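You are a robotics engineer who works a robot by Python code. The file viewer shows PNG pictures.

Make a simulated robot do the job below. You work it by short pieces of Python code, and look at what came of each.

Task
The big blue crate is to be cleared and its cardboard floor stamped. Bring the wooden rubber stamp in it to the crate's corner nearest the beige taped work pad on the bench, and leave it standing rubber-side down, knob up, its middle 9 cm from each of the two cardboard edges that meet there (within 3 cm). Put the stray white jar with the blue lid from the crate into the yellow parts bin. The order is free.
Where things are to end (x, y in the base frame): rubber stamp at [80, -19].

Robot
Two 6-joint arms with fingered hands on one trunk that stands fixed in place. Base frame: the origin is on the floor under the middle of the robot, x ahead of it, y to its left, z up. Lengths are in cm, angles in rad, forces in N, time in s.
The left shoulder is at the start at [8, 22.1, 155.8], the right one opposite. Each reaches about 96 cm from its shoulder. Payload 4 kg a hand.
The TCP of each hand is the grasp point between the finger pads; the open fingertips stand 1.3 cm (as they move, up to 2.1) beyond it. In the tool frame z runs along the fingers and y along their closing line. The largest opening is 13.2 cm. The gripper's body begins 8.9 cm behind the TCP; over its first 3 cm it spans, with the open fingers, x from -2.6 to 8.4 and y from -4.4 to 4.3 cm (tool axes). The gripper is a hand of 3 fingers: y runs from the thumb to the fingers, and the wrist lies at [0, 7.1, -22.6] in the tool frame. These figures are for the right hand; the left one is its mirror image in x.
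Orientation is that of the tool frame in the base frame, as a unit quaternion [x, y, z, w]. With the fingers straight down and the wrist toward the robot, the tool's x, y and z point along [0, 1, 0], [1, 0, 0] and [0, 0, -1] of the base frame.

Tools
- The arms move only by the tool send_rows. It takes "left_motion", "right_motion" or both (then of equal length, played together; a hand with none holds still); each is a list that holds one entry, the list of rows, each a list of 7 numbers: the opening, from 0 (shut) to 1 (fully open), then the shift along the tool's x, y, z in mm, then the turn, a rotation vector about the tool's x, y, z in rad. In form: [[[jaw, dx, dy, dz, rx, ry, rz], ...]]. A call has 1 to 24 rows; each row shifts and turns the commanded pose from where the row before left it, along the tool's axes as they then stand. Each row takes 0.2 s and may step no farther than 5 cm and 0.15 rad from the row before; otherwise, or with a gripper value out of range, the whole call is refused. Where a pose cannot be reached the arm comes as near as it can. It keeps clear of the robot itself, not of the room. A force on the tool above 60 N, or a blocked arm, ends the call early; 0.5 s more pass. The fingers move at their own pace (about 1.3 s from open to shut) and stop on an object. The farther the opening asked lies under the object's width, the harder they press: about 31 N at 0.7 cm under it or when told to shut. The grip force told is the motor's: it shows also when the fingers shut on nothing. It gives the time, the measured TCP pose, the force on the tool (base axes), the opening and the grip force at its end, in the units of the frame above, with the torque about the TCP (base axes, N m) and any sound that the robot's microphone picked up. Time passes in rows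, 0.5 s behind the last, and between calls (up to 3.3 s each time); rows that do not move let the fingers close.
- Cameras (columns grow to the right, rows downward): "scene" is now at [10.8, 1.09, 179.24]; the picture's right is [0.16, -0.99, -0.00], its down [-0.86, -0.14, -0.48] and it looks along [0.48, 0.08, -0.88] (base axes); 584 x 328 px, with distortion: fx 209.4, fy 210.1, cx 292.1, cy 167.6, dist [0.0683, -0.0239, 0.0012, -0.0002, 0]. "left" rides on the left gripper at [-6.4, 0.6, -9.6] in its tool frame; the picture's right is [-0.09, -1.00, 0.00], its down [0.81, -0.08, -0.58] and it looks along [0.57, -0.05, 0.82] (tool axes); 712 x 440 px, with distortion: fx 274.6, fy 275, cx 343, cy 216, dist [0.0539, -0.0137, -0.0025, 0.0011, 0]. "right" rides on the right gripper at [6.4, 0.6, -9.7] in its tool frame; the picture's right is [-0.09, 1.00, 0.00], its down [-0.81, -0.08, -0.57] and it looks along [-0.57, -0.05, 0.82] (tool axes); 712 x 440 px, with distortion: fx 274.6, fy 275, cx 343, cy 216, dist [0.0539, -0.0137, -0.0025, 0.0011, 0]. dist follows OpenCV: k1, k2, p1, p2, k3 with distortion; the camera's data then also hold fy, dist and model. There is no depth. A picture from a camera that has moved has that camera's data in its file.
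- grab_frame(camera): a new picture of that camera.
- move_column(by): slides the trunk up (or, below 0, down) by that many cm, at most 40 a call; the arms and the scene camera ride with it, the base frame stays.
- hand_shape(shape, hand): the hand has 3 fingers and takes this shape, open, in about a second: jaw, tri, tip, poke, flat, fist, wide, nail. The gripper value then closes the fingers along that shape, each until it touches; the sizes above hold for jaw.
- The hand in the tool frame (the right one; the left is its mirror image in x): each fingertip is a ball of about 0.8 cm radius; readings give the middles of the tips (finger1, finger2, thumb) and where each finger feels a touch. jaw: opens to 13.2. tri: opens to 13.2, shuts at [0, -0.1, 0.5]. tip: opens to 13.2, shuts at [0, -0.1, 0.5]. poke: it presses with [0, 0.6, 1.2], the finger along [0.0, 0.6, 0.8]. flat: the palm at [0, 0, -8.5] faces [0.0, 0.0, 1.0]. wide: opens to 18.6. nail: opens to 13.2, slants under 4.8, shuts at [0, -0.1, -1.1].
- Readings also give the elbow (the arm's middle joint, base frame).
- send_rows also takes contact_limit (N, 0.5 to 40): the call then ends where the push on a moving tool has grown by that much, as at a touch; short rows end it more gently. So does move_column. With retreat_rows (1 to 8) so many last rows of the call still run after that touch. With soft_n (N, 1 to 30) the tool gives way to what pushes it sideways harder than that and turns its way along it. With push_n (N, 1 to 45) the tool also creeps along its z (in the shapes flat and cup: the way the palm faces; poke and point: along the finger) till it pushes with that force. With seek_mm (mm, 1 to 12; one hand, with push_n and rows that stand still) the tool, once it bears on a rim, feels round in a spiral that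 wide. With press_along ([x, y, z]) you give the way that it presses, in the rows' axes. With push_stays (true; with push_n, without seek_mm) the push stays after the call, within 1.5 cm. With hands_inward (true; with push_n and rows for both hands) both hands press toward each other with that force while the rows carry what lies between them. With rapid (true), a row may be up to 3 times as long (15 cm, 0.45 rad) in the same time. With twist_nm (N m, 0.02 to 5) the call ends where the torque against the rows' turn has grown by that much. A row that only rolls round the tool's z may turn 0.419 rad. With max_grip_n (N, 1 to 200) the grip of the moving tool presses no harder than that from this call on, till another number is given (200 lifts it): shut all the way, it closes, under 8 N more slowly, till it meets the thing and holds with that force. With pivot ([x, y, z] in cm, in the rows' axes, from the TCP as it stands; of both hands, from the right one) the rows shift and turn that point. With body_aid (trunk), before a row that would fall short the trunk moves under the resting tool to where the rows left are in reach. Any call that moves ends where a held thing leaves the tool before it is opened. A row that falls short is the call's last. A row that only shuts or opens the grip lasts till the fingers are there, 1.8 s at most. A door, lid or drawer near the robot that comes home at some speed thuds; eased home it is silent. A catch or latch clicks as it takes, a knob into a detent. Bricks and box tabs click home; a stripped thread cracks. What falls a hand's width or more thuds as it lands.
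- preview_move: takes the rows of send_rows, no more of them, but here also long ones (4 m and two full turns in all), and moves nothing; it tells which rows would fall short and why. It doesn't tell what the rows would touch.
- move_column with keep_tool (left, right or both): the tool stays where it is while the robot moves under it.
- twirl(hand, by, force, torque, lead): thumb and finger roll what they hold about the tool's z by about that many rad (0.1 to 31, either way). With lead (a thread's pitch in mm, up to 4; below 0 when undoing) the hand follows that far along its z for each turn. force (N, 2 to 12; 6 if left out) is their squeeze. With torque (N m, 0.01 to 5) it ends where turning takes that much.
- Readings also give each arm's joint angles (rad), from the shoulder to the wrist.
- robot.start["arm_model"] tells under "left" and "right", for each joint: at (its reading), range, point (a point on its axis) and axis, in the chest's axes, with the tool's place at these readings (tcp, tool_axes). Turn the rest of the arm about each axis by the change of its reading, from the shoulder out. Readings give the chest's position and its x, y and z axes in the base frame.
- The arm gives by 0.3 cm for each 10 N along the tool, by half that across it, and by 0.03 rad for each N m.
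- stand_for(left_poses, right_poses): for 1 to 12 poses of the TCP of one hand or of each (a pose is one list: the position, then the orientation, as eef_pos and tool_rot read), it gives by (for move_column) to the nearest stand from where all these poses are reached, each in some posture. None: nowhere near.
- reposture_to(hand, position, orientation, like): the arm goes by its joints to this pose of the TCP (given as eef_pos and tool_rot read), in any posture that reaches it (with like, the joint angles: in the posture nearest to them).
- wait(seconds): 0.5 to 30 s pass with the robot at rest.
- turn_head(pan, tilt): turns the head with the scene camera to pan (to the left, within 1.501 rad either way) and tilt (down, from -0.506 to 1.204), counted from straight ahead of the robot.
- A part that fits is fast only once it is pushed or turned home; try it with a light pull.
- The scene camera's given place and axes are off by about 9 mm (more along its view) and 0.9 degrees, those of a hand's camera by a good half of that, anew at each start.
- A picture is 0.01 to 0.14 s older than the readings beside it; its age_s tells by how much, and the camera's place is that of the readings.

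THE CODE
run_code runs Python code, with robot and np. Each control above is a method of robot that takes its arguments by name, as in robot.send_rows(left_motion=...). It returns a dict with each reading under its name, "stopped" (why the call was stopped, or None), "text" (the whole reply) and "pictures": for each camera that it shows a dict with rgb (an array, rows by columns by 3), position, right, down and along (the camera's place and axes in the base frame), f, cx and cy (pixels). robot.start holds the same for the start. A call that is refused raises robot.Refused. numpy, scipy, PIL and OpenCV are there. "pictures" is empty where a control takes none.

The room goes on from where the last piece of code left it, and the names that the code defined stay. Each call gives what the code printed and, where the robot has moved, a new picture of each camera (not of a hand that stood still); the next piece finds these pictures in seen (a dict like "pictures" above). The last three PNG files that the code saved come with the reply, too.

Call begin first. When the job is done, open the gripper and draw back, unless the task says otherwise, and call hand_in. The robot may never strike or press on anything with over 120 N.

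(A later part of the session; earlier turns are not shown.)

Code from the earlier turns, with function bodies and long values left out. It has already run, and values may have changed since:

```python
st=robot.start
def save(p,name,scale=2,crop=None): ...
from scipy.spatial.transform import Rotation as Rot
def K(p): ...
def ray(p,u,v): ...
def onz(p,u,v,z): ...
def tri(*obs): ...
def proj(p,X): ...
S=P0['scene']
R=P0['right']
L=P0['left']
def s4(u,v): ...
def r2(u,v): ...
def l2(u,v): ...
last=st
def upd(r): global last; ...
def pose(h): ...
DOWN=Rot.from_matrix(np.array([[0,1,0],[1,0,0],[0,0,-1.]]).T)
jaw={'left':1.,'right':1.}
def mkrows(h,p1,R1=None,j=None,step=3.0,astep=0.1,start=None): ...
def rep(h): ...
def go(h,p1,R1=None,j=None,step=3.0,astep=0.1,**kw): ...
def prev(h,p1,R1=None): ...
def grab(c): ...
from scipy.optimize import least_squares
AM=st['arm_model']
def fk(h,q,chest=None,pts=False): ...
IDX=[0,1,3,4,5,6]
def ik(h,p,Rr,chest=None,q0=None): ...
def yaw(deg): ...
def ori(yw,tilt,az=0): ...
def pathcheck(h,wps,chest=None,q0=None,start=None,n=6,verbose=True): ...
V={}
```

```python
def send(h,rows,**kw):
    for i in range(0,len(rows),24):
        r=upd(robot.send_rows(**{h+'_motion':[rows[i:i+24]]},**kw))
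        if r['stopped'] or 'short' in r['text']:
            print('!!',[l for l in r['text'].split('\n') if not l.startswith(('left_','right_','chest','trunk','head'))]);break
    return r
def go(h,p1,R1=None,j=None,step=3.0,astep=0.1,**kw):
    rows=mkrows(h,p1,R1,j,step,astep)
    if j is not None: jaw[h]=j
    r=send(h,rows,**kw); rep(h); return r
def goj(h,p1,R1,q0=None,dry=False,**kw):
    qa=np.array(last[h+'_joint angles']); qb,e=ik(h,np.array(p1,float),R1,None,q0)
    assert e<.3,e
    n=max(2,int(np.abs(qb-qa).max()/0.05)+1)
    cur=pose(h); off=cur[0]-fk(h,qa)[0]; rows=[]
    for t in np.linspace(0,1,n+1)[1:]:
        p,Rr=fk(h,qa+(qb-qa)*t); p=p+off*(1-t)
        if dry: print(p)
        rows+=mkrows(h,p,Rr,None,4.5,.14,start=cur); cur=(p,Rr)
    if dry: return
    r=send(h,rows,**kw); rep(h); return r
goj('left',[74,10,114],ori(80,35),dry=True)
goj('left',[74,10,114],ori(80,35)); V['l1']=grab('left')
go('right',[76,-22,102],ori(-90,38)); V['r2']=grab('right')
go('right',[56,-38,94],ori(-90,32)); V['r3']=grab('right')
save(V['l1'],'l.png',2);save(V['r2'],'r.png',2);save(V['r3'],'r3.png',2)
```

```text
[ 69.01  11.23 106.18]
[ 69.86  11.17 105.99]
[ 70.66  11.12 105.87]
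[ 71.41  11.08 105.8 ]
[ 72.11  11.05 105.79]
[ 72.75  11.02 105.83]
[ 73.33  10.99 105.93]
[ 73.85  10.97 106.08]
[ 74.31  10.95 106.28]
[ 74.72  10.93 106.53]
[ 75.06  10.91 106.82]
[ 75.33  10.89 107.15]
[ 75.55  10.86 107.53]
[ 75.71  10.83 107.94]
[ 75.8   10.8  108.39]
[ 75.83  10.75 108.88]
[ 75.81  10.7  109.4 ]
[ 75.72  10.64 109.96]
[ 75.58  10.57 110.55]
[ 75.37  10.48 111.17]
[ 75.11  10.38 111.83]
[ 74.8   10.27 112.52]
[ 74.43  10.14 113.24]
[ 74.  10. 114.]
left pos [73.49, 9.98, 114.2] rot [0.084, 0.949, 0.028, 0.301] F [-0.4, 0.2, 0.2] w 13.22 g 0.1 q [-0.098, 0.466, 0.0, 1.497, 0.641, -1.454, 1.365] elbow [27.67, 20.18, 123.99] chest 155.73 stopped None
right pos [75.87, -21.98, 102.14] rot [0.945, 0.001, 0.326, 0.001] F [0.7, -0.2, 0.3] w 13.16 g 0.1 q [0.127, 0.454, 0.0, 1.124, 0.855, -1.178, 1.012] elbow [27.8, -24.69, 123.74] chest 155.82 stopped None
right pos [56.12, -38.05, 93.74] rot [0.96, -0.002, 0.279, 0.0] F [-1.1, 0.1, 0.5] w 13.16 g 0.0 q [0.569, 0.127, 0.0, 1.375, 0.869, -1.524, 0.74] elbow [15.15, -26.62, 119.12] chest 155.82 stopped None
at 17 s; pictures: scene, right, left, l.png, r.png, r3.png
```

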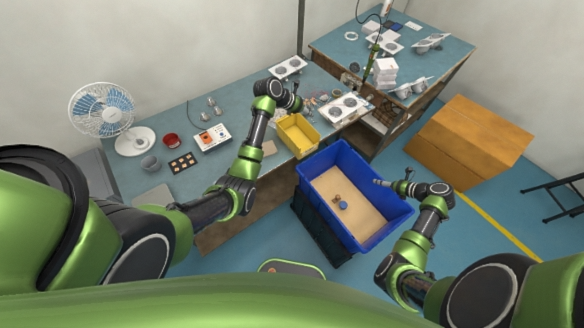

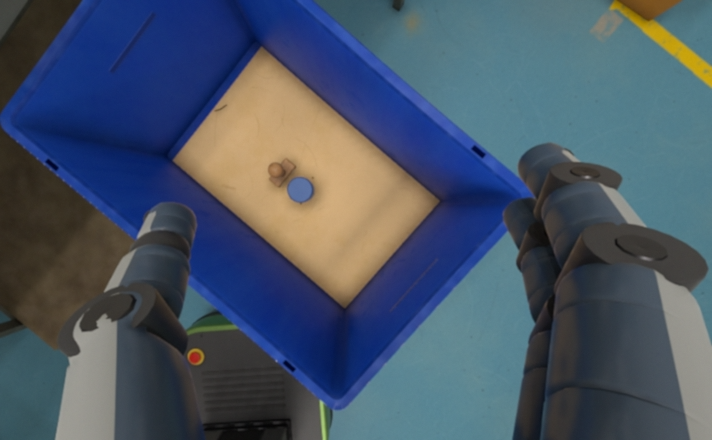

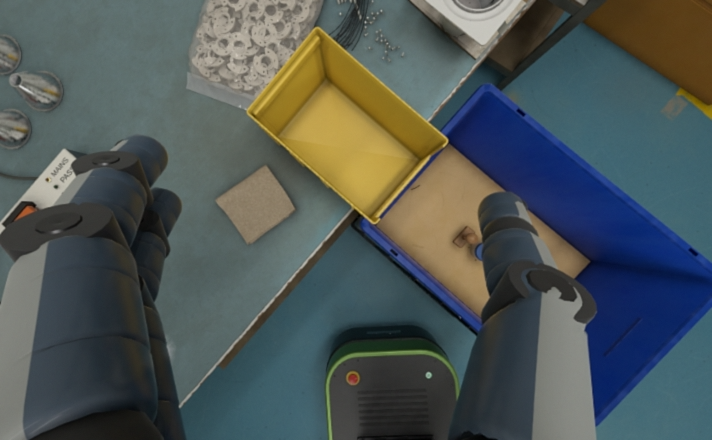

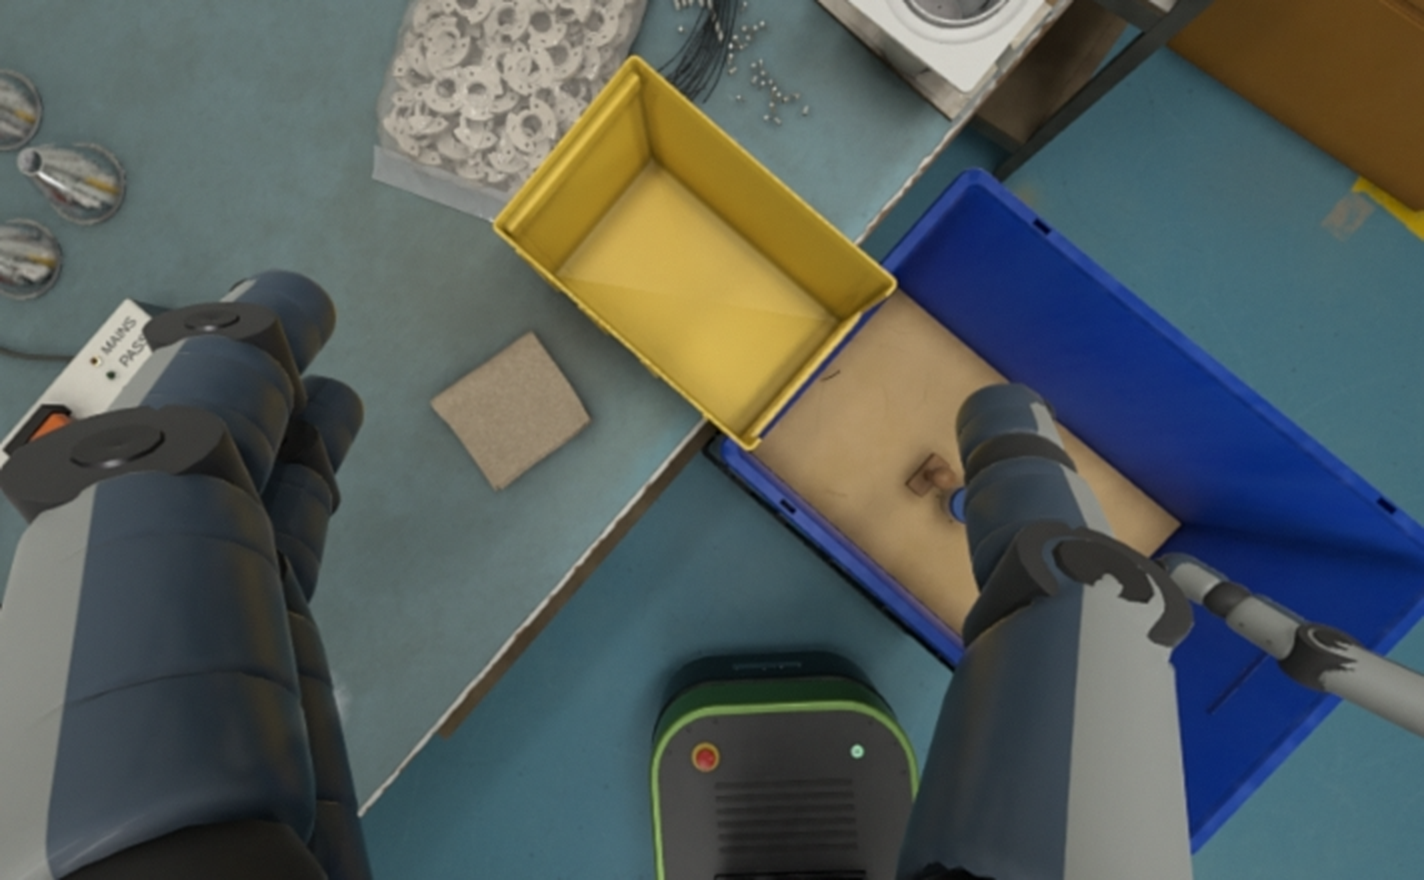

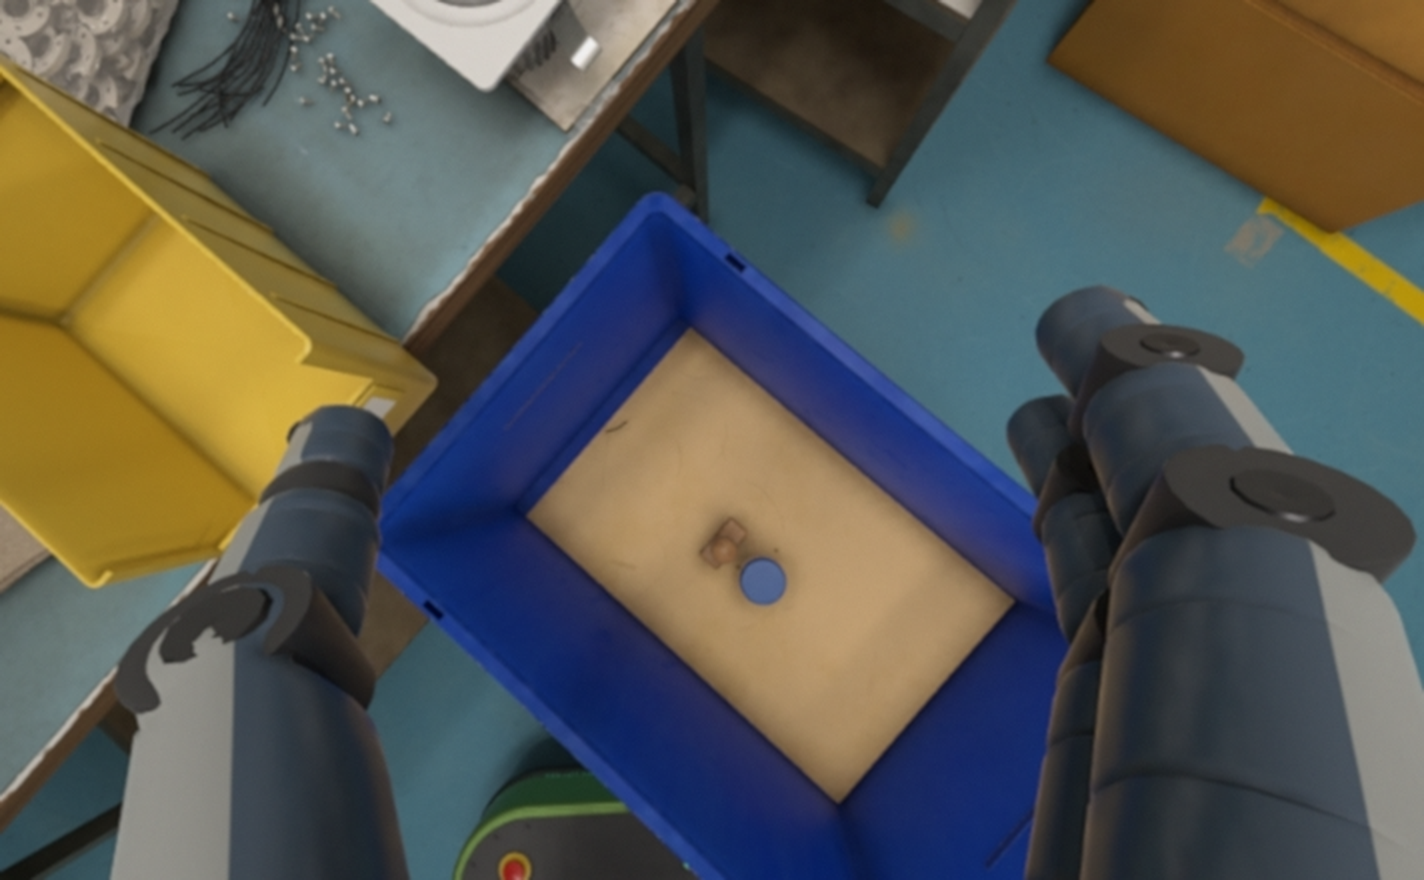

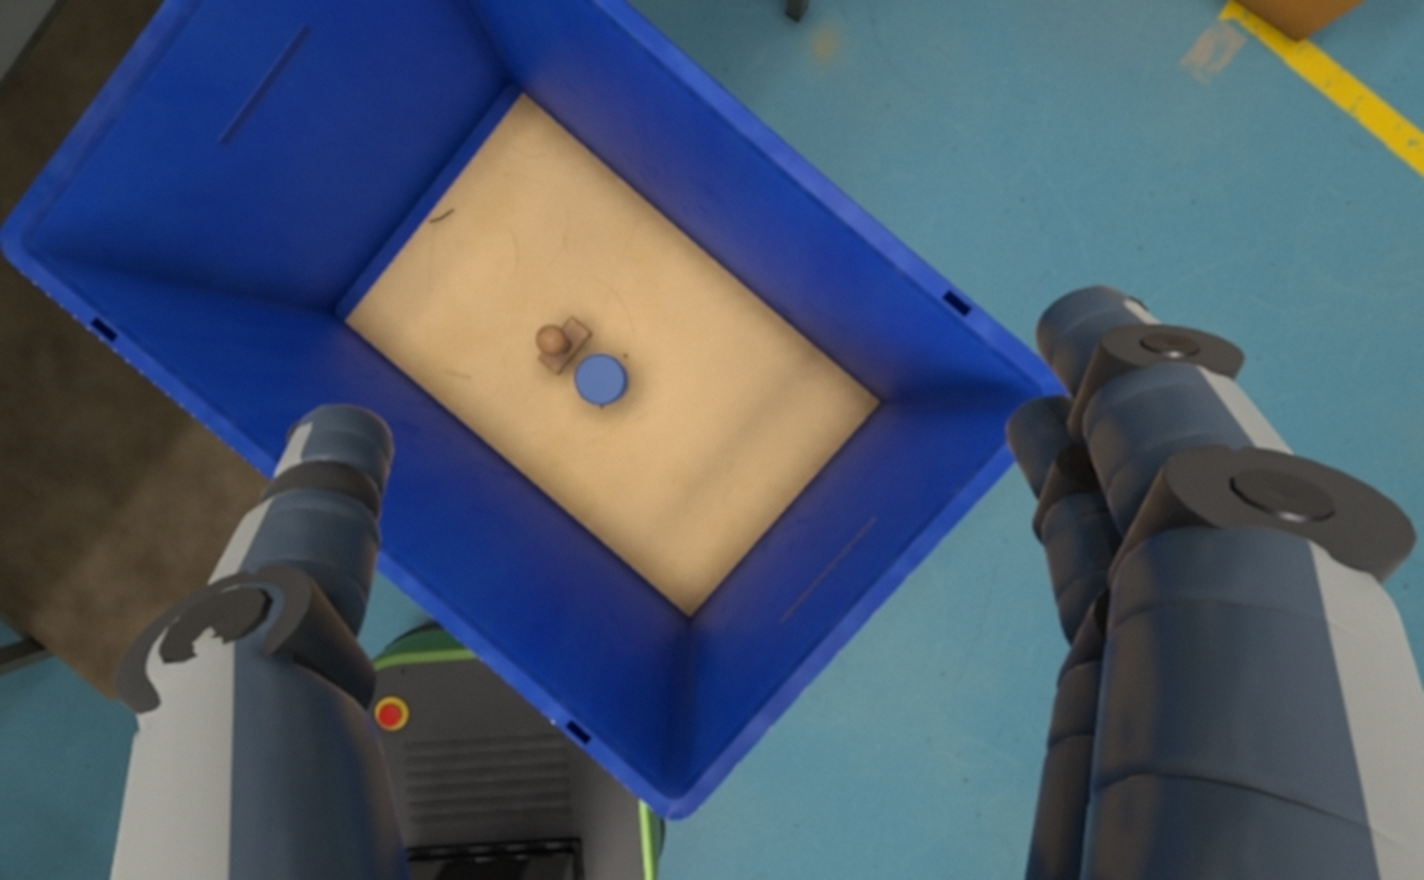

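```python
V['r0']=R;V['l0']=L
def o(k,u,v,s=2): return (V[k],(u+.5)/s-.5,(v+.5)/s-.5)
G={}
def T(name,*obs):
    x,e=tri(*obs);G[name]=x;print(name,x,e)
T('A',o('r1',496,354),o('r2',527,515),o('r3',345,320))
T('B',o('r1',675,134),o('r2',690,328),o('r3',523,93),o('r0',1054,46))
T('C',o('r2',1014,601),o('r3',880,403),o('r0',681,423),o('l1',1181,523))
T('D',o('r1',825,642),o('r2',839,802),o('r3',691,615),o('r0',453,267))
T('lid',o('r1',752,420),o('r2',763,581),o('r3',601,379),o('r0',698,180))
T('knob',o('r1',710,384),o('r2',728,551),o('r3',552,340),o('r0',743,126))
T('rimA',o('r1',275,322),o('r3',0,240),o('l1',720,452))
T('rimB',o('r2',655,192),o('l1',975,168))
T('rimD',o('r1',903,864),o('r3',676,820),o('r0',275,385))
T('rimC',o('r3',1068,390),o('r0',680,603))
T('notch1',o('r1',374,406),o('r2',434,610),o('r3',104,329),o('l1',788,507))
T('notch2',o('r1',811,783),o('r3',578,732),o('r0',322,302))
T('notch3',o('r2',735,262),o('l1',1042,226),o('r0',1255,164))
T('bin floor back-left',o('l1',557,275),o('l0',375,285),o('r2',65,320))
T('bin floor back-right',o('l1',653,162),o('l0',178,116),o('r2',155,210))
T('bin top back-right',o('l1',636,56),o('r2',-3,62))
T('bin top front-left',o('l1',748,447),o('r2',92,586))
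T('bin top front-right',o('l1',896,285),o('r2',307,345))
T('bin lip right',o('r1',337,88),o('r2',437,382))
T('pad corner',o('l1',953,120),o('r2',565,130))
```

```text
A [69.64  2.99 42.35] [0.42, 0.18, 0.29]
B [ 92.37 -20.1   42.76] [0.08, 0.13, 0.38, 0.5]
C [ 55.36 -57.46  40.83] [0.49, 0.28, 0.87, 0.77]
D [ 32.41 -33.91  42.11] [0.33, 0.13, 0.14, 0.28]
lid [ 60.34 -26.63  46.73] [0.23, 0.2, 0.24, 0.43]
knob [ 64.55 -22.46  49.17] [0.35, 0.46, 0.26, 0.43]
rimA [71.13  8.67 68.11] [0.22, 0.1, 0.12]
rimB [ 97.9  -18.77  67.56] [0.07, 0.07]
rimD [ 28.51 -33.7   68.34] [0.16, 0.15, 0.31]
rimC [ 55.72 -60.46  68.99] [0.21, 0.21]
notch1 [64.65  1.98 68.43] [0.25, 0.45, 0.12, 0.26]
notch2 [ 35.22 -27.55  68.86] [0.24, 0.19, 0.36]
notch3 [ 91.27 -24.78  68.63] [0.36, 0.51, 0.51]
bin floor back-left [88.05 21.58 77.29] [0.56, 0.77, 0.49]
bin floor back-right [94.36 11.96 80.67] [1.09, 0.86, 1.36]
bin top back-right [98.37 12.9  87.25] [0.72, 0.72]
bin top front-left [71.56  6.92 88.34] [0.4, 0.4]
bin top front-right [81.85 -3.44 88.27] [0.14, 0.14]
bin lip right [81.53 -3.82 77.1 ] [0.02, 0.02]
pad corner [ 98.84 -13.33  75.51] [0.1, 0.1]
at 17 s; pictures: none, as the robot has not moved
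```

```python
go('left',[82,14,112],ori(85,40)); V['l2']=grab('left')
go('left',[74,-4,110],ori(75,45,-12)); V['l3']=grab('left')
save(V['l1'],'l1.png',4,(220,0,480,240));save(V['l2'],'l2.png',2);save(V['l3'],'l3.png',2)
```

```text
left pos [81.86, 14.07, 111.82] rot [0.041, 0.939, 0.012, 0.342] F [0.0, -0.8, 0.1] w 13.22 g 0.2 q [-0.014, 0.634, 0.0, 1.105, 0.747, -1.213, 1.159] elbow [32.86, 21.82, 127.63] chest 155.82 stopped None
left pos [74.39, -4.09, 110.09] rot [0.118, 0.916, -0.028, 0.382] F [0.1, 0.5, -0.3] w 13.22 g 0.1 q [-0.298, 0.463, 0.0, 1.295, 0.724, -1.089, 1.196] elbow [27.45, 16.41, 123.85] chest 155.82 stopped None
at 21 s; pictures: scene, left, l1.png, l2.png, l3.png
```

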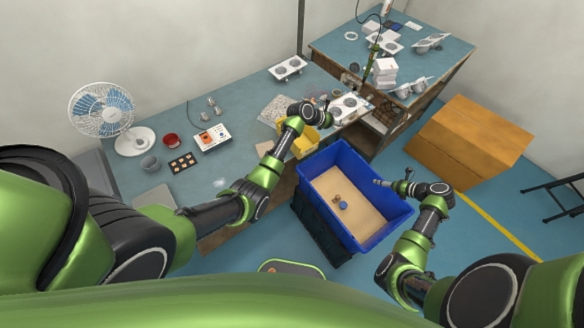

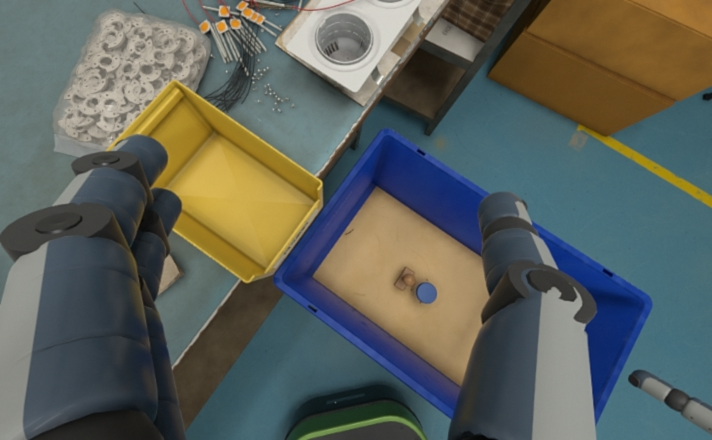

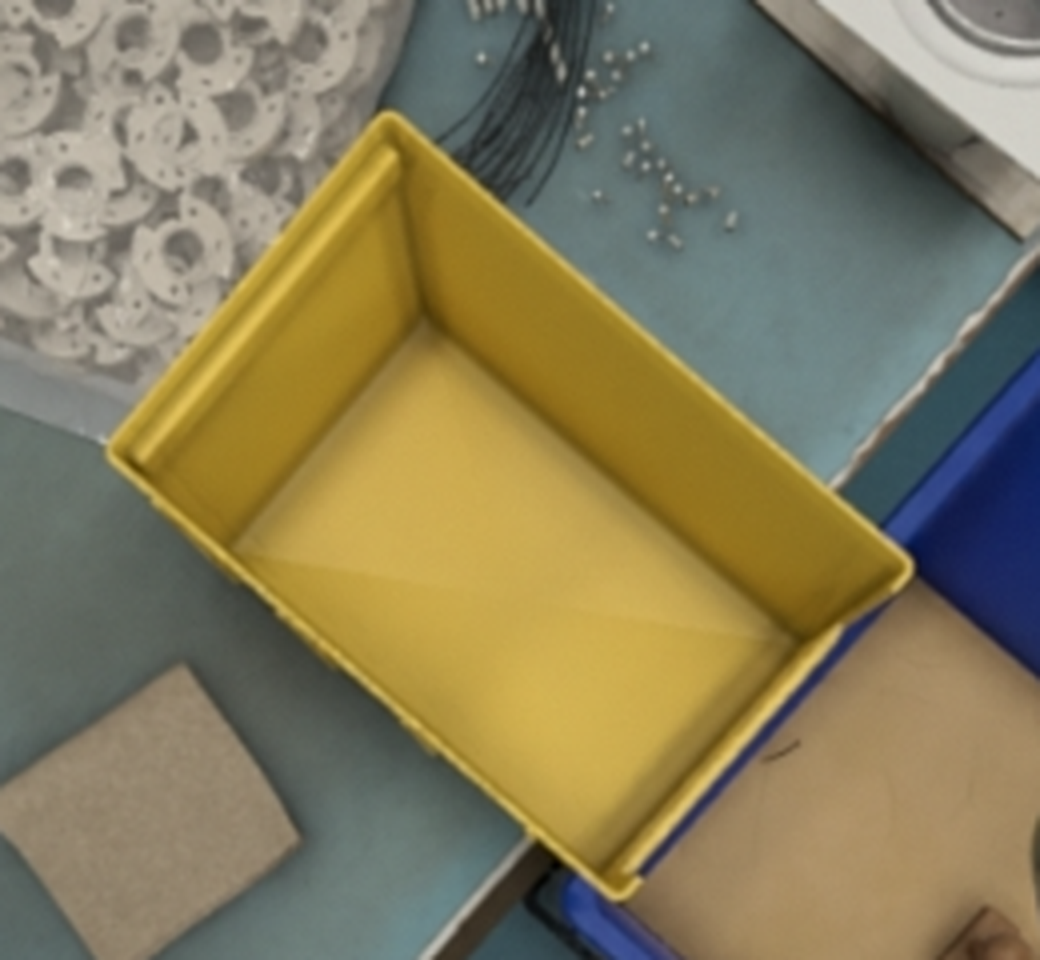

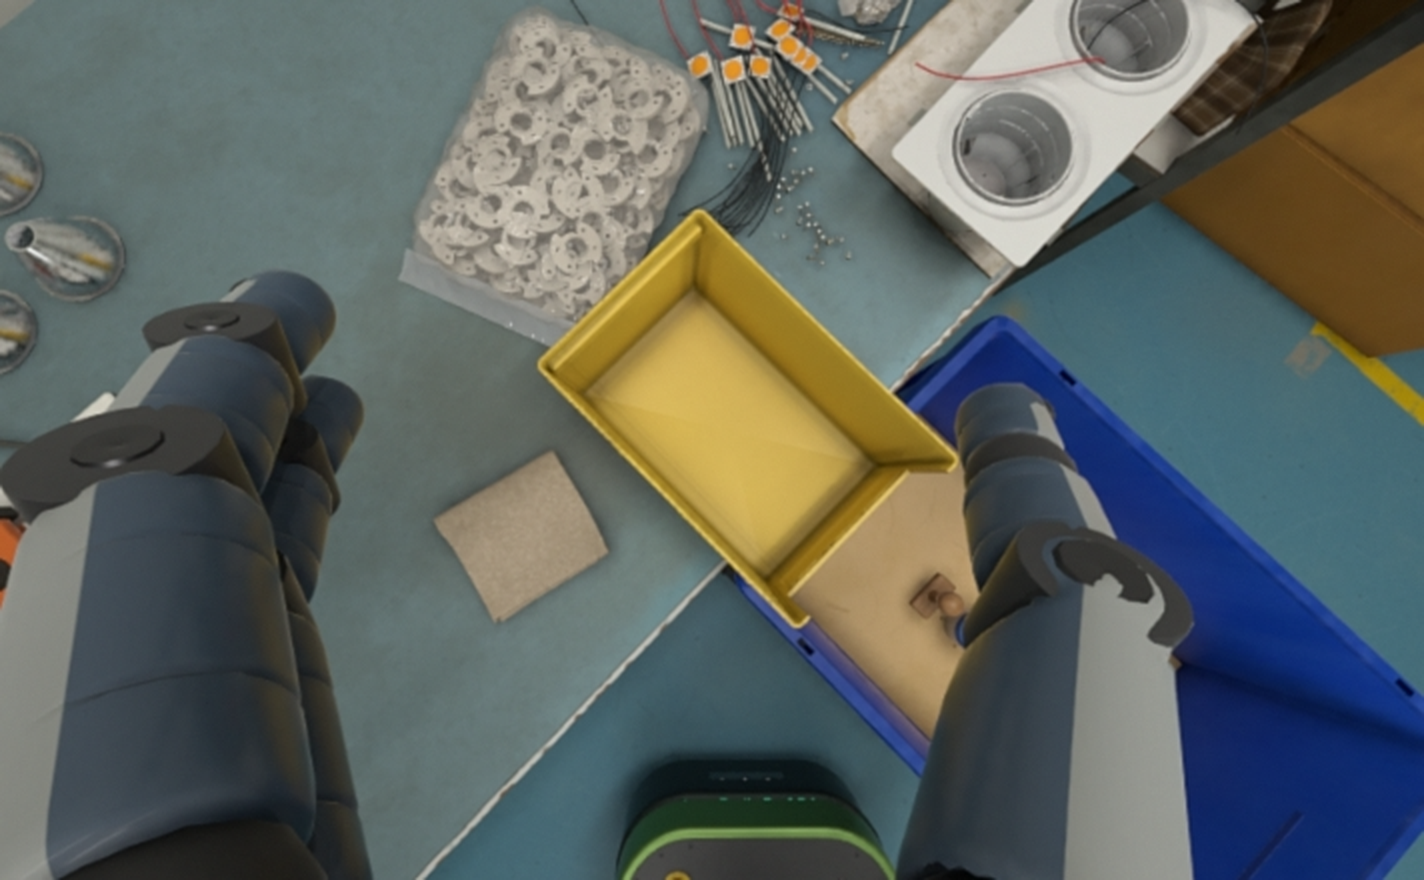

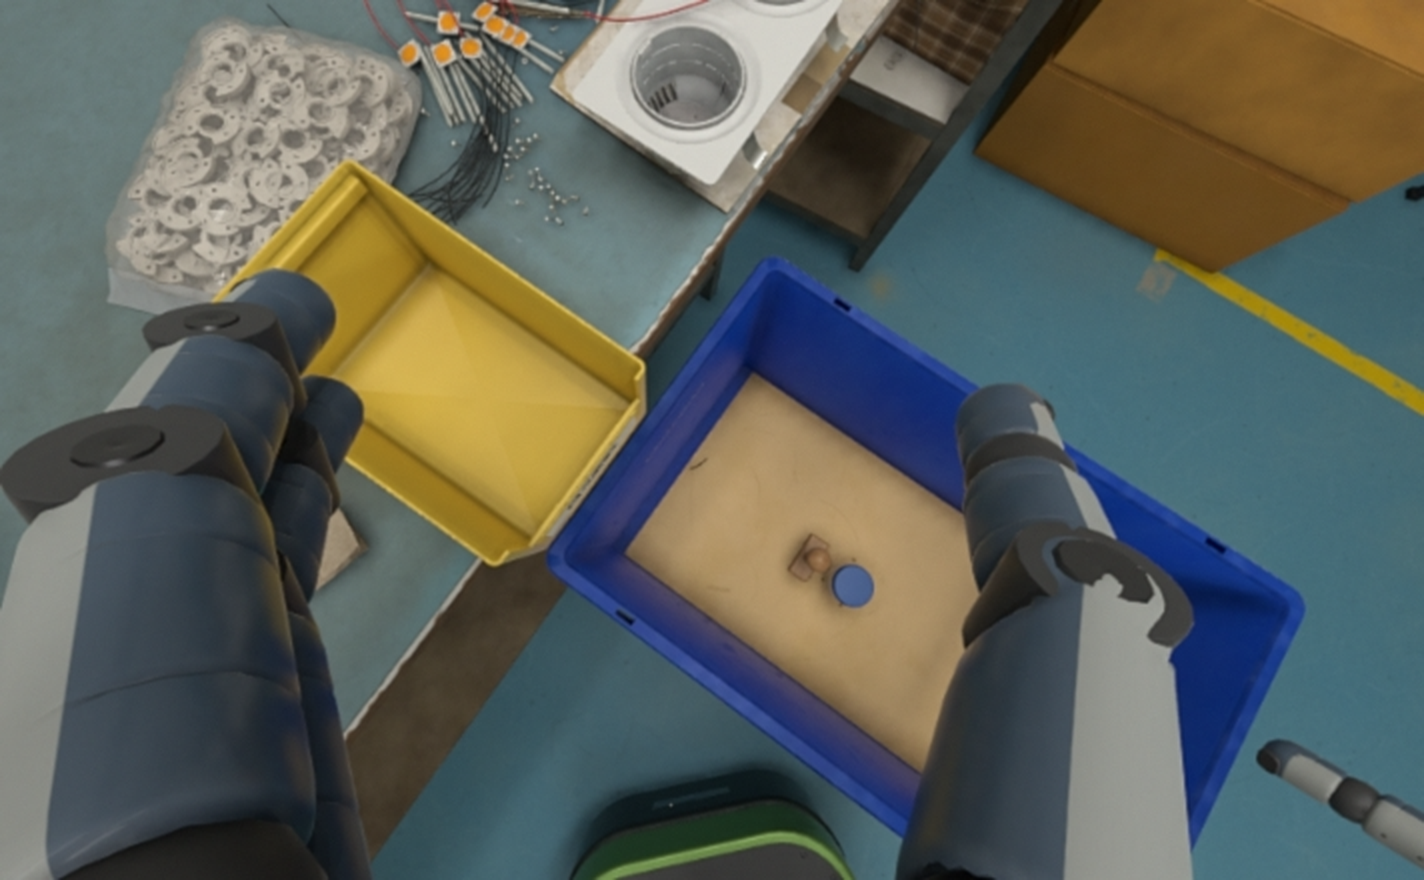

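```python
def l14(u,v): return (V['l1'],220+(u+.5)/4-.5,(v+.5)/4-.5)
T('btBR',l14(389,112),o('l2',699,209),o('l3',351,160))
T('btBL',l14(106,450),o('l2',538,366))
T('btFL',l14(622,900),o('l2',798,627),o('l3',495,566))
T('btFR',l14(915,568),o('l2',958,464),o('l3',643,364))
T('bfBR',l14(428,316),o('l2',697,289),o('l3',429,263))
T('bfBL',l14(232,548),o('l2',586,399))
T('bfFR',l14(798,641),o('l2',876,465),o('l3',626,409))
T('bfFL',o('l2',767,574),o('l3',531,540))
T('lipR',l14(836,628),o('l2',906,472))
T('lipL',l14(622,872),o('l2',790,596))
T('B_l',o('l3',754,373),o('r2',690,328),o('r3',523,93))
T('lid_l',o('l3',853,586),o('r1',752,420),o('r3',601,379))
print(onz(*o('l3',853,586),46.7),onz(*o('l3',754,373),42.3),onz(*o('l3',626,553),42.3))
print('bench edge',onz(*o('l2',720,568),75),onz(*o('l2',895,388),75),onz(*o('l2',420,878),75))
def uv(p): return np.array([(p[0]+p[1])/2**.5,(p[0]-p[1])/2**.5,p[2]])
for k in G: print(k,uv(G[k]))
```

```text
btBR [98.4  12.92 88.53] [0.08, 0.17, 0.14]
btBL [87.69 22.92 89.67] [0.08, 0.08]
btFL [71.79  6.93 88.82] [0.11, 0.08, 0.04]
btFR [81.92 -3.18 89.03] [0.11, 0.28, 0.27]
bfBR [96.81 12.8  78.15] [0.08, 0.17, 0.09]
bfBL [87.07 21.55 80.28] [0.13, 0.13]
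bfFR [81.78 -1.46 79.42] [0.29, 0.19, 0.12]
bfFL [73.2   7.31 78.63] [0.06, 0.06]
lipR [81.34 -2.31 82.85] [0.04, 0.04]
lipL [72.63  6.45 83.79] [0.04, 0.04]
B_l [ 92.9  -19.74  40.84] [0.26, 0.39, 0.15]
lid_l [ 60.25 -26.35  44.36] [0.19, 0.28, 0.13]
[ 60.76 -25.55  46.7 ] [ 92.63 -19.21  42.3 ] [69.97  3.65 42.3 ]
bench edge [73.14 10.78 75.  ] [88.84 -4.7  75.  ] [49.01 34.93 75.  ]
A [51.36 47.12 42.35]
B [51.1  79.53 42.76]
C [-1.49 79.78 40.83]
D [-1.06 46.89 42.11]
lid [23.84 61.49 46.73]
knob [29.76 61.53 49.17]
rimA [56.43 44.17 68.11]
rimB [55.95 82.5  67.56]
rimD [-3.67 43.98 68.34]
rimC [-3.35 82.15 68.99]
notch1 [47.12 44.32 68.43]
notch2 [ 5.42 44.39 68.86]
notch3 [47.02 82.06 68.63]
bin floor back-left [77.52 47.   77.29]
bin floor back-right [75.18 58.27 80.67]
bin top back-right [78.67 60.43 87.25]
bin top front-left [55.49 45.71 88.34]
bin top front-right [55.44 60.31 88.27]
bin lip right [54.95 60.35 77.1 ]
pad corner [60.46 79.31 75.51]
btBR [78.71 60.44 88.53]
btBL [78.22 45.8  89.67]
btFL [55.66 45.87 88.82]
btFR [55.68 60.18 89.03]
bfBR [77.51 59.4  78.15]
bfBL [76.81 46.33 80.28]
bfFR [56.8  58.86 79.42]
bfFL [56.93 46.59 78.63]
lipR [55.89 59.15 82.85]
lipL [55.92 46.8  83.79]
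B_l [51.73 79.65 40.84]
lid_l [23.97 61.24 44.36]
at 21 s; pictures: none, as the robot has not moved
```

```python
def xy(u,v,z): return np.array([(u+v)/2**.5,(u-v)/2**.5,z])
def wallpts(c0,c1,n=1.0):
    # c0: bottom corners, c1: top corners (u,v,z)
    P=[]
    for i in range(4):
        a0,b0,a1,b1=[np.array(c,float) for c in (c0[i],c0[(i+1)%4],c1[i],c1[(i+1)%4])]
        for s in np.linspace(0,1,int(np.linalg.norm(b1-a1)/n)+2):
            lo=a0+(b0-a0)*s;hi=a1+(b1-a1)*s
            for t in np.linspace(0,1,int(np.linalg.norm(hi-lo)/n)+2): P.append(xy(*(lo+(hi-lo)*t)))
    return np.array(P)
def rect(u0,u1,v0,v1,z): return [(u0,v0,z),(u1,v0,z),(u1,v1,z),(u0,v1,z)]
CR=np.vstack([wallpts(rect(-1.3,52.5,46.8,79.8,42.3),rect(-2.6,55,45.3,81.2,68.8)),wallpts(rect(-2.6,55,45.3,81.2,68.8),rect(-4.6,57,43.3,83.2,68.8))])
BN=wallpts(rect(56.5,78,46.5,59.7,76),rect(56,78.3,46.3,59.9,88.8),.5)
b=np.array([uv(p) for p in BN]); BN=BN[~((b[:,0]<56.6)&(b[:,1]>47.4)&(b[:,1]<58.8)&(b[:,2]>83.5))]
from scipy.spatial import cKDTree
KD=cKDTree(np.vstack([CR,BN]))
def seg(a,b,r,n=10): return [(a+(b-a)*t,r) for t in np.linspace(0,1,n)]
def handpts(half=4.0):
    H=[]
    for x,sg in ((1.2,1),(-1.2,1),(0,-1)):
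        H+=seg(np.array([x,sg*half,.5]),np.array([x*1.2,sg*max(half+.6,4.2),-4.5]),1.1,4)+seg(np.array([x*1.2,sg*max(half+.6,4.2),-4.5]),np.array([x*1.2,sg*3.3,-9.5]),1.3,4)
    for y in (-2,0,2): H+=seg(np.array([0,y,-11]),np.array([0,y,-13]),2.8,2)
    for y in (-1,2): H+=[(np.array([7.2,y,-10.1]),1.3),(np.array([5,y,-10.1]),1.3)]
    H+=seg(np.array([0,1,-15.]),np.array([0,7.1,-22.6]),4.3,4)
    return H
def clear(h,q,chest=None,half=4.0):
    p,Rr,P=fk(h,q,chest,True)
    ud=(P[2]-P[1])/np.linalg.norm(P[2]-P[1]); fd=(P[5]-P[4])/np.linalg.norm(P[5]-P[4])
    ax=np.cross(ud,fd); 
    parts={'upper':seg(P[1],P[1]+ud*34,5.5),'elbow':[(P[3],7.0)],'fore':seg(P[4]-fd*8,P[4]+fd*4,5.0)+seg(P[4],P[5],4.2),'wrist':[(P[5],6.5)],
           'hand':[(p+Rr.apply(a*np.array([1 if h=='right' else -1,1,1])),r) for a,r in handpts(half)]}
    return {k:round(float((KD.query(np.array([a for a,r in v]))[0]-np.array([r for a,r in v])).min()),1) for k,v in parts.items()}
def o2(yw,ty,tx=0): # ty: camera side rises; tx: thumb side rises
    return yaw(yw)*Rot.from_rotvec([0,np.radians(ty),0])*Rot.from_rotvec([np.radians(tx),0,0])
print(o2(-90,30).as_matrix(),o2(-135,0,8).as_matrix())
def chest_for(p,Rr,dist=71.2):
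    w=np.array(p)+Rr.apply([0,7.1,-22.6]); sh=np.array([last['chest position'][0]+7.37,-22.03])
    d=np.linalg.norm(w[:2]-sh)
    return (w[2]+np.sqrt(dist**2-d**2) if d<dist else np.nan),d
Q0=[0.1,.9,0,.6,.8,-1.2,1.1]
for name,P_ in (('goal',[79.8,-19.6,48.5]),('stamp',[64.5,-22.5,48.5])):
  for yw in (-50,-70,-90,-110,-130):
    for ty in (15,25,35):
        Rr=o2(yw,ty); c,d=chest_for(P_,Rr)
        if np.isnan(c): continue
        q,e=ik('right',np.array(P_),Rr,c,Q0)
        print(name,yw,ty,'chest %.1f e %.1f'%(c,e),q,clear('right',q,c,3))
```

```text
[[ 0.87  0.    0.5 ]
 [ 0.   -1.    0.  ]
 [ 0.5   0.   -0.87]] [[ 0.71 -0.7   0.1 ]
 [-0.71 -0.7   0.1 ]
 [-0.   -0.14 -0.99]]
goal -50 25 chest 82.6 e 0.0 [ 0.13  1.12  0.    0.54  0.79 -1.89  0.75] {'upper': -5.3, 'elbow': -2.9, 'fore': 0.5, 'wrist': -1.8, 'hand': 0.4}
goal -50 35 chest 89.3 e 0.0 [ 0.16  1.    0.    0.54  0.87 -1.75  0.54] {'upper': -3.5, 'elbow': -2.4, 'fore': 0.5, 'wrist': -1.6, 'hand': 0.6}
goal -70 15 chest 86.9 e 0.0 [ 0.09  1.08  0.    0.53  0.74 -1.69  1.1 ] {'upper': -3.4, 'elbow': -2.4, 'fore': 0.0, 'wrist': 0.6, 'hand': 2.8}
goal -70 25 chest 95.9 e 0.0 [ 0.11  0.93  0.    0.53  0.81 -1.49  0.87] {'upper': 1.3, 'elbow': 0.8, 'fore': -0.2, 'wrist': 2.0, 'hand': 4.2}
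goal -70 35 chest 100.4 e 0.0 [ 0.13  0.83  0.    0.53  0.92 -1.35  0.65] {'upper': 3.4, 'elbow': 2.1, 'fore': 0.0, 'wrist': 3.4, 'hand': 5.5}
goal -90 15 chest 96.1 e 0.0 [ 0.07  0.95  0.    0.53  0.74 -1.34  1.28] {'upper': 2.1, 'elbow': 1.5, 'fore': 0.1, 'wrist': 3.7, 'hand': 4.7}
goal -90 25 chest 102.8 e 0.0 [ 0.07  0.82  0.    0.53  0.82 -1.13  1.06] {'upper': 5.9, 'elbow': 4.3, 'fore': 1.7, 'wrist': 6.2, 'hand': 5.7}
goal -90 35 chest 106.5 e 0.0 [ 0.07  0.73  0.    0.53  0.96 -0.97  0.81] {'upper': 7.8, 'elbow': 5.4, 'fore': 1.5, 'wrist': 8.5, 'hand': 5.7}
goal -110 15 chest 101.2 e 0.0 [ 0.03  0.87  0.    0.53  0.69 -1.03  1.54] {'upper': 5.5, 'elbow': 4.2, 'fore': 1.8, 'wrist': 6.8, 'hand': 4.4}
goal -110 25 chest 106.3 e 0.0 [ 0.01  0.77  0.    0.52  0.76 -0.81  1.34] {'upper': 8.5, 'elbow': 6.3, 'fore': 2.3, 'wrist': 10.1, 'hand': 6.3}
goal -110 35 chest 109.1 e 0.0 [-0.01  0.69  0.    0.52  0.89 -0.62  1.11] {'upper': 10.2, 'elbow': 7.2, 'fore': 1.1, 'wrist': 9.6, 'hand': 6.3}
goal -130 15 chest 103.5 e 0.0 [-0.02  0.84  0.    0.52  0.53 -0.78  1.91] {'upper': 7.3, 'elbow': 5.4, 'fore': 2.3, 'wrist': 9.7, 'hand': 4.7}
goal -130 25 chest 106.9 e 0.0 [-0.06  0.76  0.    0.52  0.48 -0.56  1.85] {'upper': 9.5, 'elbow': 6.9, 'fore': 1.7, 'wrist': 9.6, 'hand': 5.6}
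goal -130 35 chest 108.6 e 0.0 [-0.1   0.7   0.    0.52  0.4  -0.36  1.82] {'upper': 10.5, 'elbow': 7.4, 'fore': -0.0, 'wrist': 6.1, 'hand': 5.6}
stamp -50 15 chest 112.1 e 0.0 [ 0.16  0.69  0.    0.53  0.61 -1.65  0.53] {'upper': 12.2, 'elbow': 9.8, 'fore': 5.7, 'wrist': 6.7, 'hand': 8.9}
stamp -50 25 chest 113.8 e 0.0 [ 0.22  0.63  0.    0.53  0.71 -1.58  0.35] {'upper': 12.9, 'elbow': 10.1, 'fore': 5.3, 'wrist': 7.0, 'hand': 9.1}
stamp -50 35 chest 114.2 e 0.0 [ 0.27  0.59  0.    0.53  0.81 -1.55  0.17] {'upper': 12.6, 'elbow': 9.4, 'fore': 4.1, 'wrist': 7.2, 'hand': 9.3}
stamp -70 15 chest 116.2 e 0.0 [ 0.16  0.62  0.    0.53  0.73 -1.4   0.73] {'upper': 15.1, 'elbow': 12.1, 'fore': 6.1, 'wrist': 9.3, 'hand': 9.7}
stamp -70 25 chest 118.4 e 0.0 [ 0.2   0.55  0.    0.53  0.84 -1.29  0.53] {'upper': 16.4, 'elbow': 12.9, 'fore': 5.2, 'wrist': 10.8, 'hand': 8.8}
stamp -70 35 chest 119.2 e 0.0 [ 0.24  0.49  0.    0.53  0.97 -1.23  0.31] {'upper': 16.6, 'elbow': 12.7, 'fore': 3.8, 'wrist': 10.5, 'hand': 7.9}
stamp -90 15 chest 119.5 e 0.0 [ 0.14  0.56  0.    0.53  0.83 -1.12  0.93] {'upper': 17.7, 'elbow': 14.2, 'fore': 6.1, 'wrist': 10.7, 'hand': 9.2}
stamp -90 25 chest 121.8 e 0.0 [ 0.15  0.48  0.    0.53  0.97 -0.98  0.7 ] {'upper': 19.2, 'elbow': 15.2, 'fore': 4.8, 'wrist': 8.0, 'hand': 7.6}
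stamp -90 35 chest 122.7 e 0.0 [ 0.17  0.42  0.    0.53  1.15 -0.89  0.43] {'upper': 19.7, 'elbow': 15.3, 'fore': 2.5, 'wrist': 5.5, 'hand': 6.1}
stamp -110 15 chest 121.9 e 0.0 [ 0.1   0.51  0.    0.52  0.9  -0.82  1.16] {'upper': 19.7, 'elbow': 15.9, 'fore': 5.5, 'wrist': 7.5, 'hand': 8.5}
stamp -110 25 chest 123.7 e 0.0 [ 0.08  0.44  0.    0.52  1.06 -0.66  0.9 ] {'upper': 21.1, 'elbow': 16.8, 'fore': 3.1, 'wrist': 4.1, 'hand': 6.2}
stamp -110 35 chest 124.3 e 0.0 [ 0.06  0.39  0.    0.52  1.33 -0.53  0.55] {'upper': 21.6, 'elbow': 17.0, 'fore': -0.0, 'wrist': 0.9, 'hand': 3.1}
stamp -130 15 chest 123.2 e 0.0 [ 0.04  0.49  0.    0.52  0.86 -0.53  1.48] {'upper': 20.9, 'elbow': 16.9, 'fore': 4.2, 'wrist': 4.6, 'hand': 6.8}
stamp -130 25 chest 124.3 e 0.0 [-0.01  0.43  0.    0.52  0.99 -0.34  1.27] {'upper': 21.9, 'elbow': 17.6, 'fore': 1.2, 'wrist': 0.8, 'hand': 3.0}
stamp -130 35 chest 124.3 e 0.0 [-0.06  0.39  0.    0.52  1.42 -0.17  0.77] {'upper': 22.1, 'elbow': 17.5, 'fore': -2.3, 'wrist': -2.7, 'hand': -0.5}
at 21 s; pictures: none, as the robot has not moved
```

```python
res=[]
for yw in (-80,-95,-110,-125,-140):
  for ty in (10,15,20,25,30):
    for tx in (-15,-8,0,8):
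        P_=np.array([79.8,-19.6,48.5]);Rr=o2(yw,ty,tx); c,d=chest_for(P_,Rr,71.6)
        if np.isnan(c): continue
        q,e=ik('right',P_,Rr,c,Q0); cl=clear('right',q,c,3)
        res.append((min(cl.values()),yw,ty,tx,round(c,1),round(e,1),q,cl))
for r in sorted(res,key=lambda r:-r[0])[:10]: print(r)
print('bin')
res=[]
for yw in (-55,-65,-120,-135,-145):
  for ty in (10,15,20,25,30,35):
    for tx in (0,5,10):
      for u in (63.5,65):
       for v in (53.1,54.1,55):
        P_=xy(u,v,79.3);Rr=o2(yw,ty,tx); c,d=chest_for(P_,Rr,70.8)
        if np.isnan(c): continue
        q,e=ik('right',P_,Rr,c,Q0); cl=clear('right',q,c,4.1)
        res.append((min(cl.values()),yw,ty,tx,u,v,round(c,1),round(d,1),round(e,1),q,cl))
for r in sorted(res,key=lambda r:-r[0])[:14]: print(r)
```

```text
(3.7, -80, 25, -15, np.float64(105.1), np.float64(0.0), array([ 0.  ,  0.85,  0.  ,  0.44,  0.6 , -1.02,  1.05]), {'upper': 8.9, 'elbow': 7.3, 'fore': 3.7, 'wrist': 9.4, 'hand': 5.7})
(3.7, -95, 25, -8, np.float64(105.7), np.float64(0.0), array([ 0.01,  0.83,  0.  ,  0.44,  0.68, -0.92,  1.2 ]), {'upper': 9.2, 'elbow': 7.5, 'fore': 3.7, 'wrist': 9.5, 'hand': 6.0})
(3.7, -110, 20, 0, np.float64(104.9), np.float64(0.0), array([ 0.02,  0.85,  0.  ,  0.44,  0.75, -0.88,  1.4 ]), {'upper': 8.6, 'elbow': 7.1, 'fore': 3.7, 'wrist': 8.4, 'hand': 5.3})
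(3.7, -140, 10, 8, np.float64(105.6), np.float64(0.0), array([ 0.02,  0.83,  0.  ,  0.44,  0.73, -0.64,  1.89]), {'upper': 9.0, 'elbow': 7.4, 'fore': 3.7, 'wrist': 9.0, 'hand': 3.9})
(3.6, -125, 15, 0, np.float64(104.0), np.float64(0.0), array([-0.  ,  0.87,  0.  ,  0.44,  0.62, -0.79,  1.76]), {'upper': 8.3, 'elbow': 7.0, 'fore': 3.6, 'wrist': 9.0, 'hand': 4.5})
(3.6, -125, 15, 8, np.float64(105.4), np.float64(0.0), array([ 0.04,  0.83,  0.  ,  0.44,  0.86, -0.78,  1.54]), {'upper': 8.6, 'elbow': 7.1, 'fore': 3.6, 'wrist': 8.1, 'hand': 4.2})
(3.5, -80, 25, -8, np.float64(103.6), np.float64(0.0), array([ 0.05,  0.86,  0.  ,  0.44,  0.72, -1.13,  0.97]), {'upper': 7.6, 'elbow': 6.3, 'fore': 3.5, 'wrist': 6.9, 'hand': 5.6})
(3.5, -80, 30, -15, np.float64(107.2), np.float64(0.0), array([ 0.01,  0.8 ,  0.  ,  0.44,  0.68, -0.92,  0.94]), {'upper': 9.9, 'elbow': 8.0, 'fore': 3.5, 'wrist': 10.4, 'hand': 5.8})
(3.5, -95, 20, -8, np.float64(103.1), np.float64(0.0), array([ 0.01,  0.89,  0.  ,  0.44,  0.63, -1.03,  1.3 ]), {'upper': 7.7, 'elbow': 6.5, 'fore': 3.5, 'wrist': 8.1, 'hand': 5.9})
(3.5, -110, 20, -8, np.float64(104.1), np.float64(0.0), array([-0.03,  0.87,  0.  ,  0.44,  0.54, -0.86,  1.58]), {'upper': 8.5, 'elbow': 7.1, 'fore': 3.5, 'wrist': 10.1, 'hand': 5.8})
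bin
(1.3, -145, 15, 10, 65, 54.1, np.float64(108.9), np.float64(70.2), np.float64(0.0), array([-0.41,  1.16,  0.  ,  0.58, -0.02, -0.84,  2.83]), {'upper': 23.2, 'elbow': 23.1, 'fore': 6.6, 'wrist': 4.3, 'hand': 1.3})
(1.2, -120, 20, 5, 65, 54.1, np.float64(108.3), np.float64(70.3), np.float64(0.0), array([-0.38,  1.17,  0.  ,  0.58,  0.31, -0.96,  2.25]), {'upper': 22.6, 'elbow': 22.6, 'fore': 7.1, 'wrist': 4.8, 'hand': 1.2})
(1.2, -120, 20, 10, 65, 54.1, np.float64(114.8), np.float64(69.0), np.float64(0.0), array([-0.36,  1.07,  0.  ,  0.58,  0.45, -0.82,  2.12]), {'upper': 25.7, 'elbow': 25.3, 'fore': 6.9, 'wrist': 4.6, 'hand': 1.2})
(1.2, -135, 15, 10, 65, 53.1, np.float64(113.3), np.float64(69.5), np.float64(0.0), array([-0.4 ,  1.1 ,  0.  ,  0.58,  0.19, -0.79,  2.56]), {'upper': 25.4, 'elbow': 25.1, 'fore': 6.7, 'wrist': 4.4, 'hand': 1.2})
(1.1, -120, 20, 5, 65, 55, np.float64(104.3), np.float64(70.7), np.float64(0.0), array([-0.36,  1.23,  0.  ,  0.58,  0.31, -1.02,  2.26]), {'upper': 20.3, 'elbow': 20.5, 'fore': 7.1, 'wrist': 5.0, 'hand': 1.1})
(1.1, -135, 20, 10, 65, 55, np.float64(112.4), np.float64(69.5), np.float64(0.0), array([-0.39,  1.1 ,  0.  ,  0.58,  0.13, -0.77,  2.54]), {'upper': 24.7, 'elbow': 24.4, 'fore': 6.2, 'wrist': 3.9, 'hand': 1.1})
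(1.1, -145, 10, 10, 65, 53.1, np.float64(109.3), np.float64(70.2), np.float64(0.0), array([-0.4 ,  1.16,  0.  ,  0.58,  0.07, -0.86,  2.83]), {'upper': 23.4, 'elbow': 23.4, 'fore': 7.0, 'wrist': 4.7, 'hand': 1.1})
(1.0, -145, 20, 5, 63.5, 55, np.float64(105.7), np.float64(70.6), np.float64(0.0), array([-0.43,  1.21,  0.  ,  0.58, -0.13, -0.95,  2.84]), {'upper': 21.7, 'elbow': 21.8, 'fore': 6.6, 'wrist': 4.5, 'hand': 1.0})
(1.0, -145, 20, 10, 65, 55, np.float64(108.4), np.float64(70.2), np.float64(0.0), array([-0.42,  1.16,  0.  ,  0.58, -0.1 , -0.82,  2.82]), {'upper': 22.9, 'elbow': 22.8, 'fore': 6.0, 'wrist': 3.7, 'hand': 1.0})
(0.9, -120, 15, 10, 65, 53.1, np.float64(111.8), np.float64(69.7), np.float64(0.0), array([-0.35,  1.12,  0.  ,  0.58,  0.48, -0.92,  2.19]), {'upper': 24.2, 'elbow': 24.0, 'fore': 7.5, 'wrist': 5.2, 'hand': 0.9})
(0.9, -120, 25, 10, 65, 55, np.float64(116.9), np.float64(68.3), np.float64(0.0), array([-0.36,  1.03,  0.  ,  0.58,  0.42, -0.73,  2.07]), {'upper': 26.7, 'elbow': 26.1, 'fore': 6.2, 'wrist': 3.9, 'hand': 0.9})
(0.9, -135, 15, 5, 63.5, 53.1, np.float64(112.7), np.float64(69.7), np.float64(0.0), array([-0.4 ,  1.12,  0.  ,  0.58,  0.12, -0.89,  2.61]), {'upper': 25.5, 'elbow': 25.3, 'fore': 7.5, 'wrist': 5.2, 'hand': 0.9})
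(0.9, -135, 15, 5, 63.5, 54.1, np.float64(110.3), np.float64(70.1), np.float64(0.0), array([-0.39,  1.15,  0.  ,  0.58,  0.13, -0.92,  2.6 ]), {'upper': 24.0, 'elbow': 23.9, 'fore': 7.6, 'wrist': 5.3, 'hand': 0.9})
(0.9, -135, 20, 5, 63.5, 54.1, np.float64(113.8), np.float64(69.4), np.float64(0.0), array([-0.41,  1.1 ,  0.  ,  0.58,  0.05, -0.83,  2.61]), {'upper': 26.0, 'elbow': 25.6, 'fore': 6.9, 'wrist': 4.6, 'hand': 0.9})
at 21 s; pictures: none, as the robot has not moved
```

```python
for P_,Rr in (([58,28,160],ori(55,70,-35)),([56,26,158],ori(45,65,-45)),([55,30,160],ori(45,70,-45))):
    q,e=ik('left',np.array(P_,float),Rr); print(P_,e,q,[x.round(0) for x in fk('left',q,None,True)[2][3:6]])
goj('left',[56,26,158],ori(45,65,-45),dry=True)
```

```text
[58, 28, 160] 4.3611711623310194e-14 [ 0.58  0.9   0.    1.99  1.84 -1.91  1.55] [array([ 34.,  39., 136.]), array([ 40.,  43., 145.]), array([ 45.,  46., 168.])]
[56, 26, 158] 0.648851659645878 [ 0.55  0.9   0.    1.96  1.97 -2.01  1.58] [array([ 35.,  38., 136.]), array([ 41.,  42., 145.]), array([ 46.,  45., 167.])]
[55, 30, 160] 2.670380306053828e-09 [ 0.65  0.93  0.    1.89  2.06 -2.    1.51] [array([ 34.,  41., 136.]), array([ 39.,  46., 146.]), array([ 45.,  50., 168.])]
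Traceback (most recent call last):
  File "code13", line 4, in <module>
    goj('left',[56,26,158],ori(45,65,-45),dry=True)
    ~~~^^^^^^^^^^^^^^^^^^^^^^^^^^^^^^^^^^^^^^^^^^^^
  File "code7", line 14, in goj
    assert e<.3,e
           ^^^^
AssertionError: 0.648851659645878
at 21 s; pictures: none, as the robot has not moved
```

```python
PL,RL=[62,26,156],ori(65,70,-25)
q,e=ik('left',np.array(PL,float),RL); print(e,q,[x.round(0) for x in fk('left',q,None,True)[2][3:6]])
goj('left',PL,RL)
```

```text
3.2932341358307155e-14 [ 0.47  0.79  0.    2.06  1.56 -1.84  1.5 ] [array([ 34.,  35., 132.]), array([ 40.,  38., 141.]), array([ 46.,  41., 164.])]
left pos [62.08, 25.98, 156.07] rot [0.178, 0.801, -0.123, 0.558] F [0.0, 0.4, -0.3] w 13.22 g 0.1 q [0.475, 0.791, 0.0, 2.082, 1.566, -1.847, 1.52] elbow [33.75, 35.31, 131.96] chest 155.79 stopped None
at 26 s; pictures: scene, left
```

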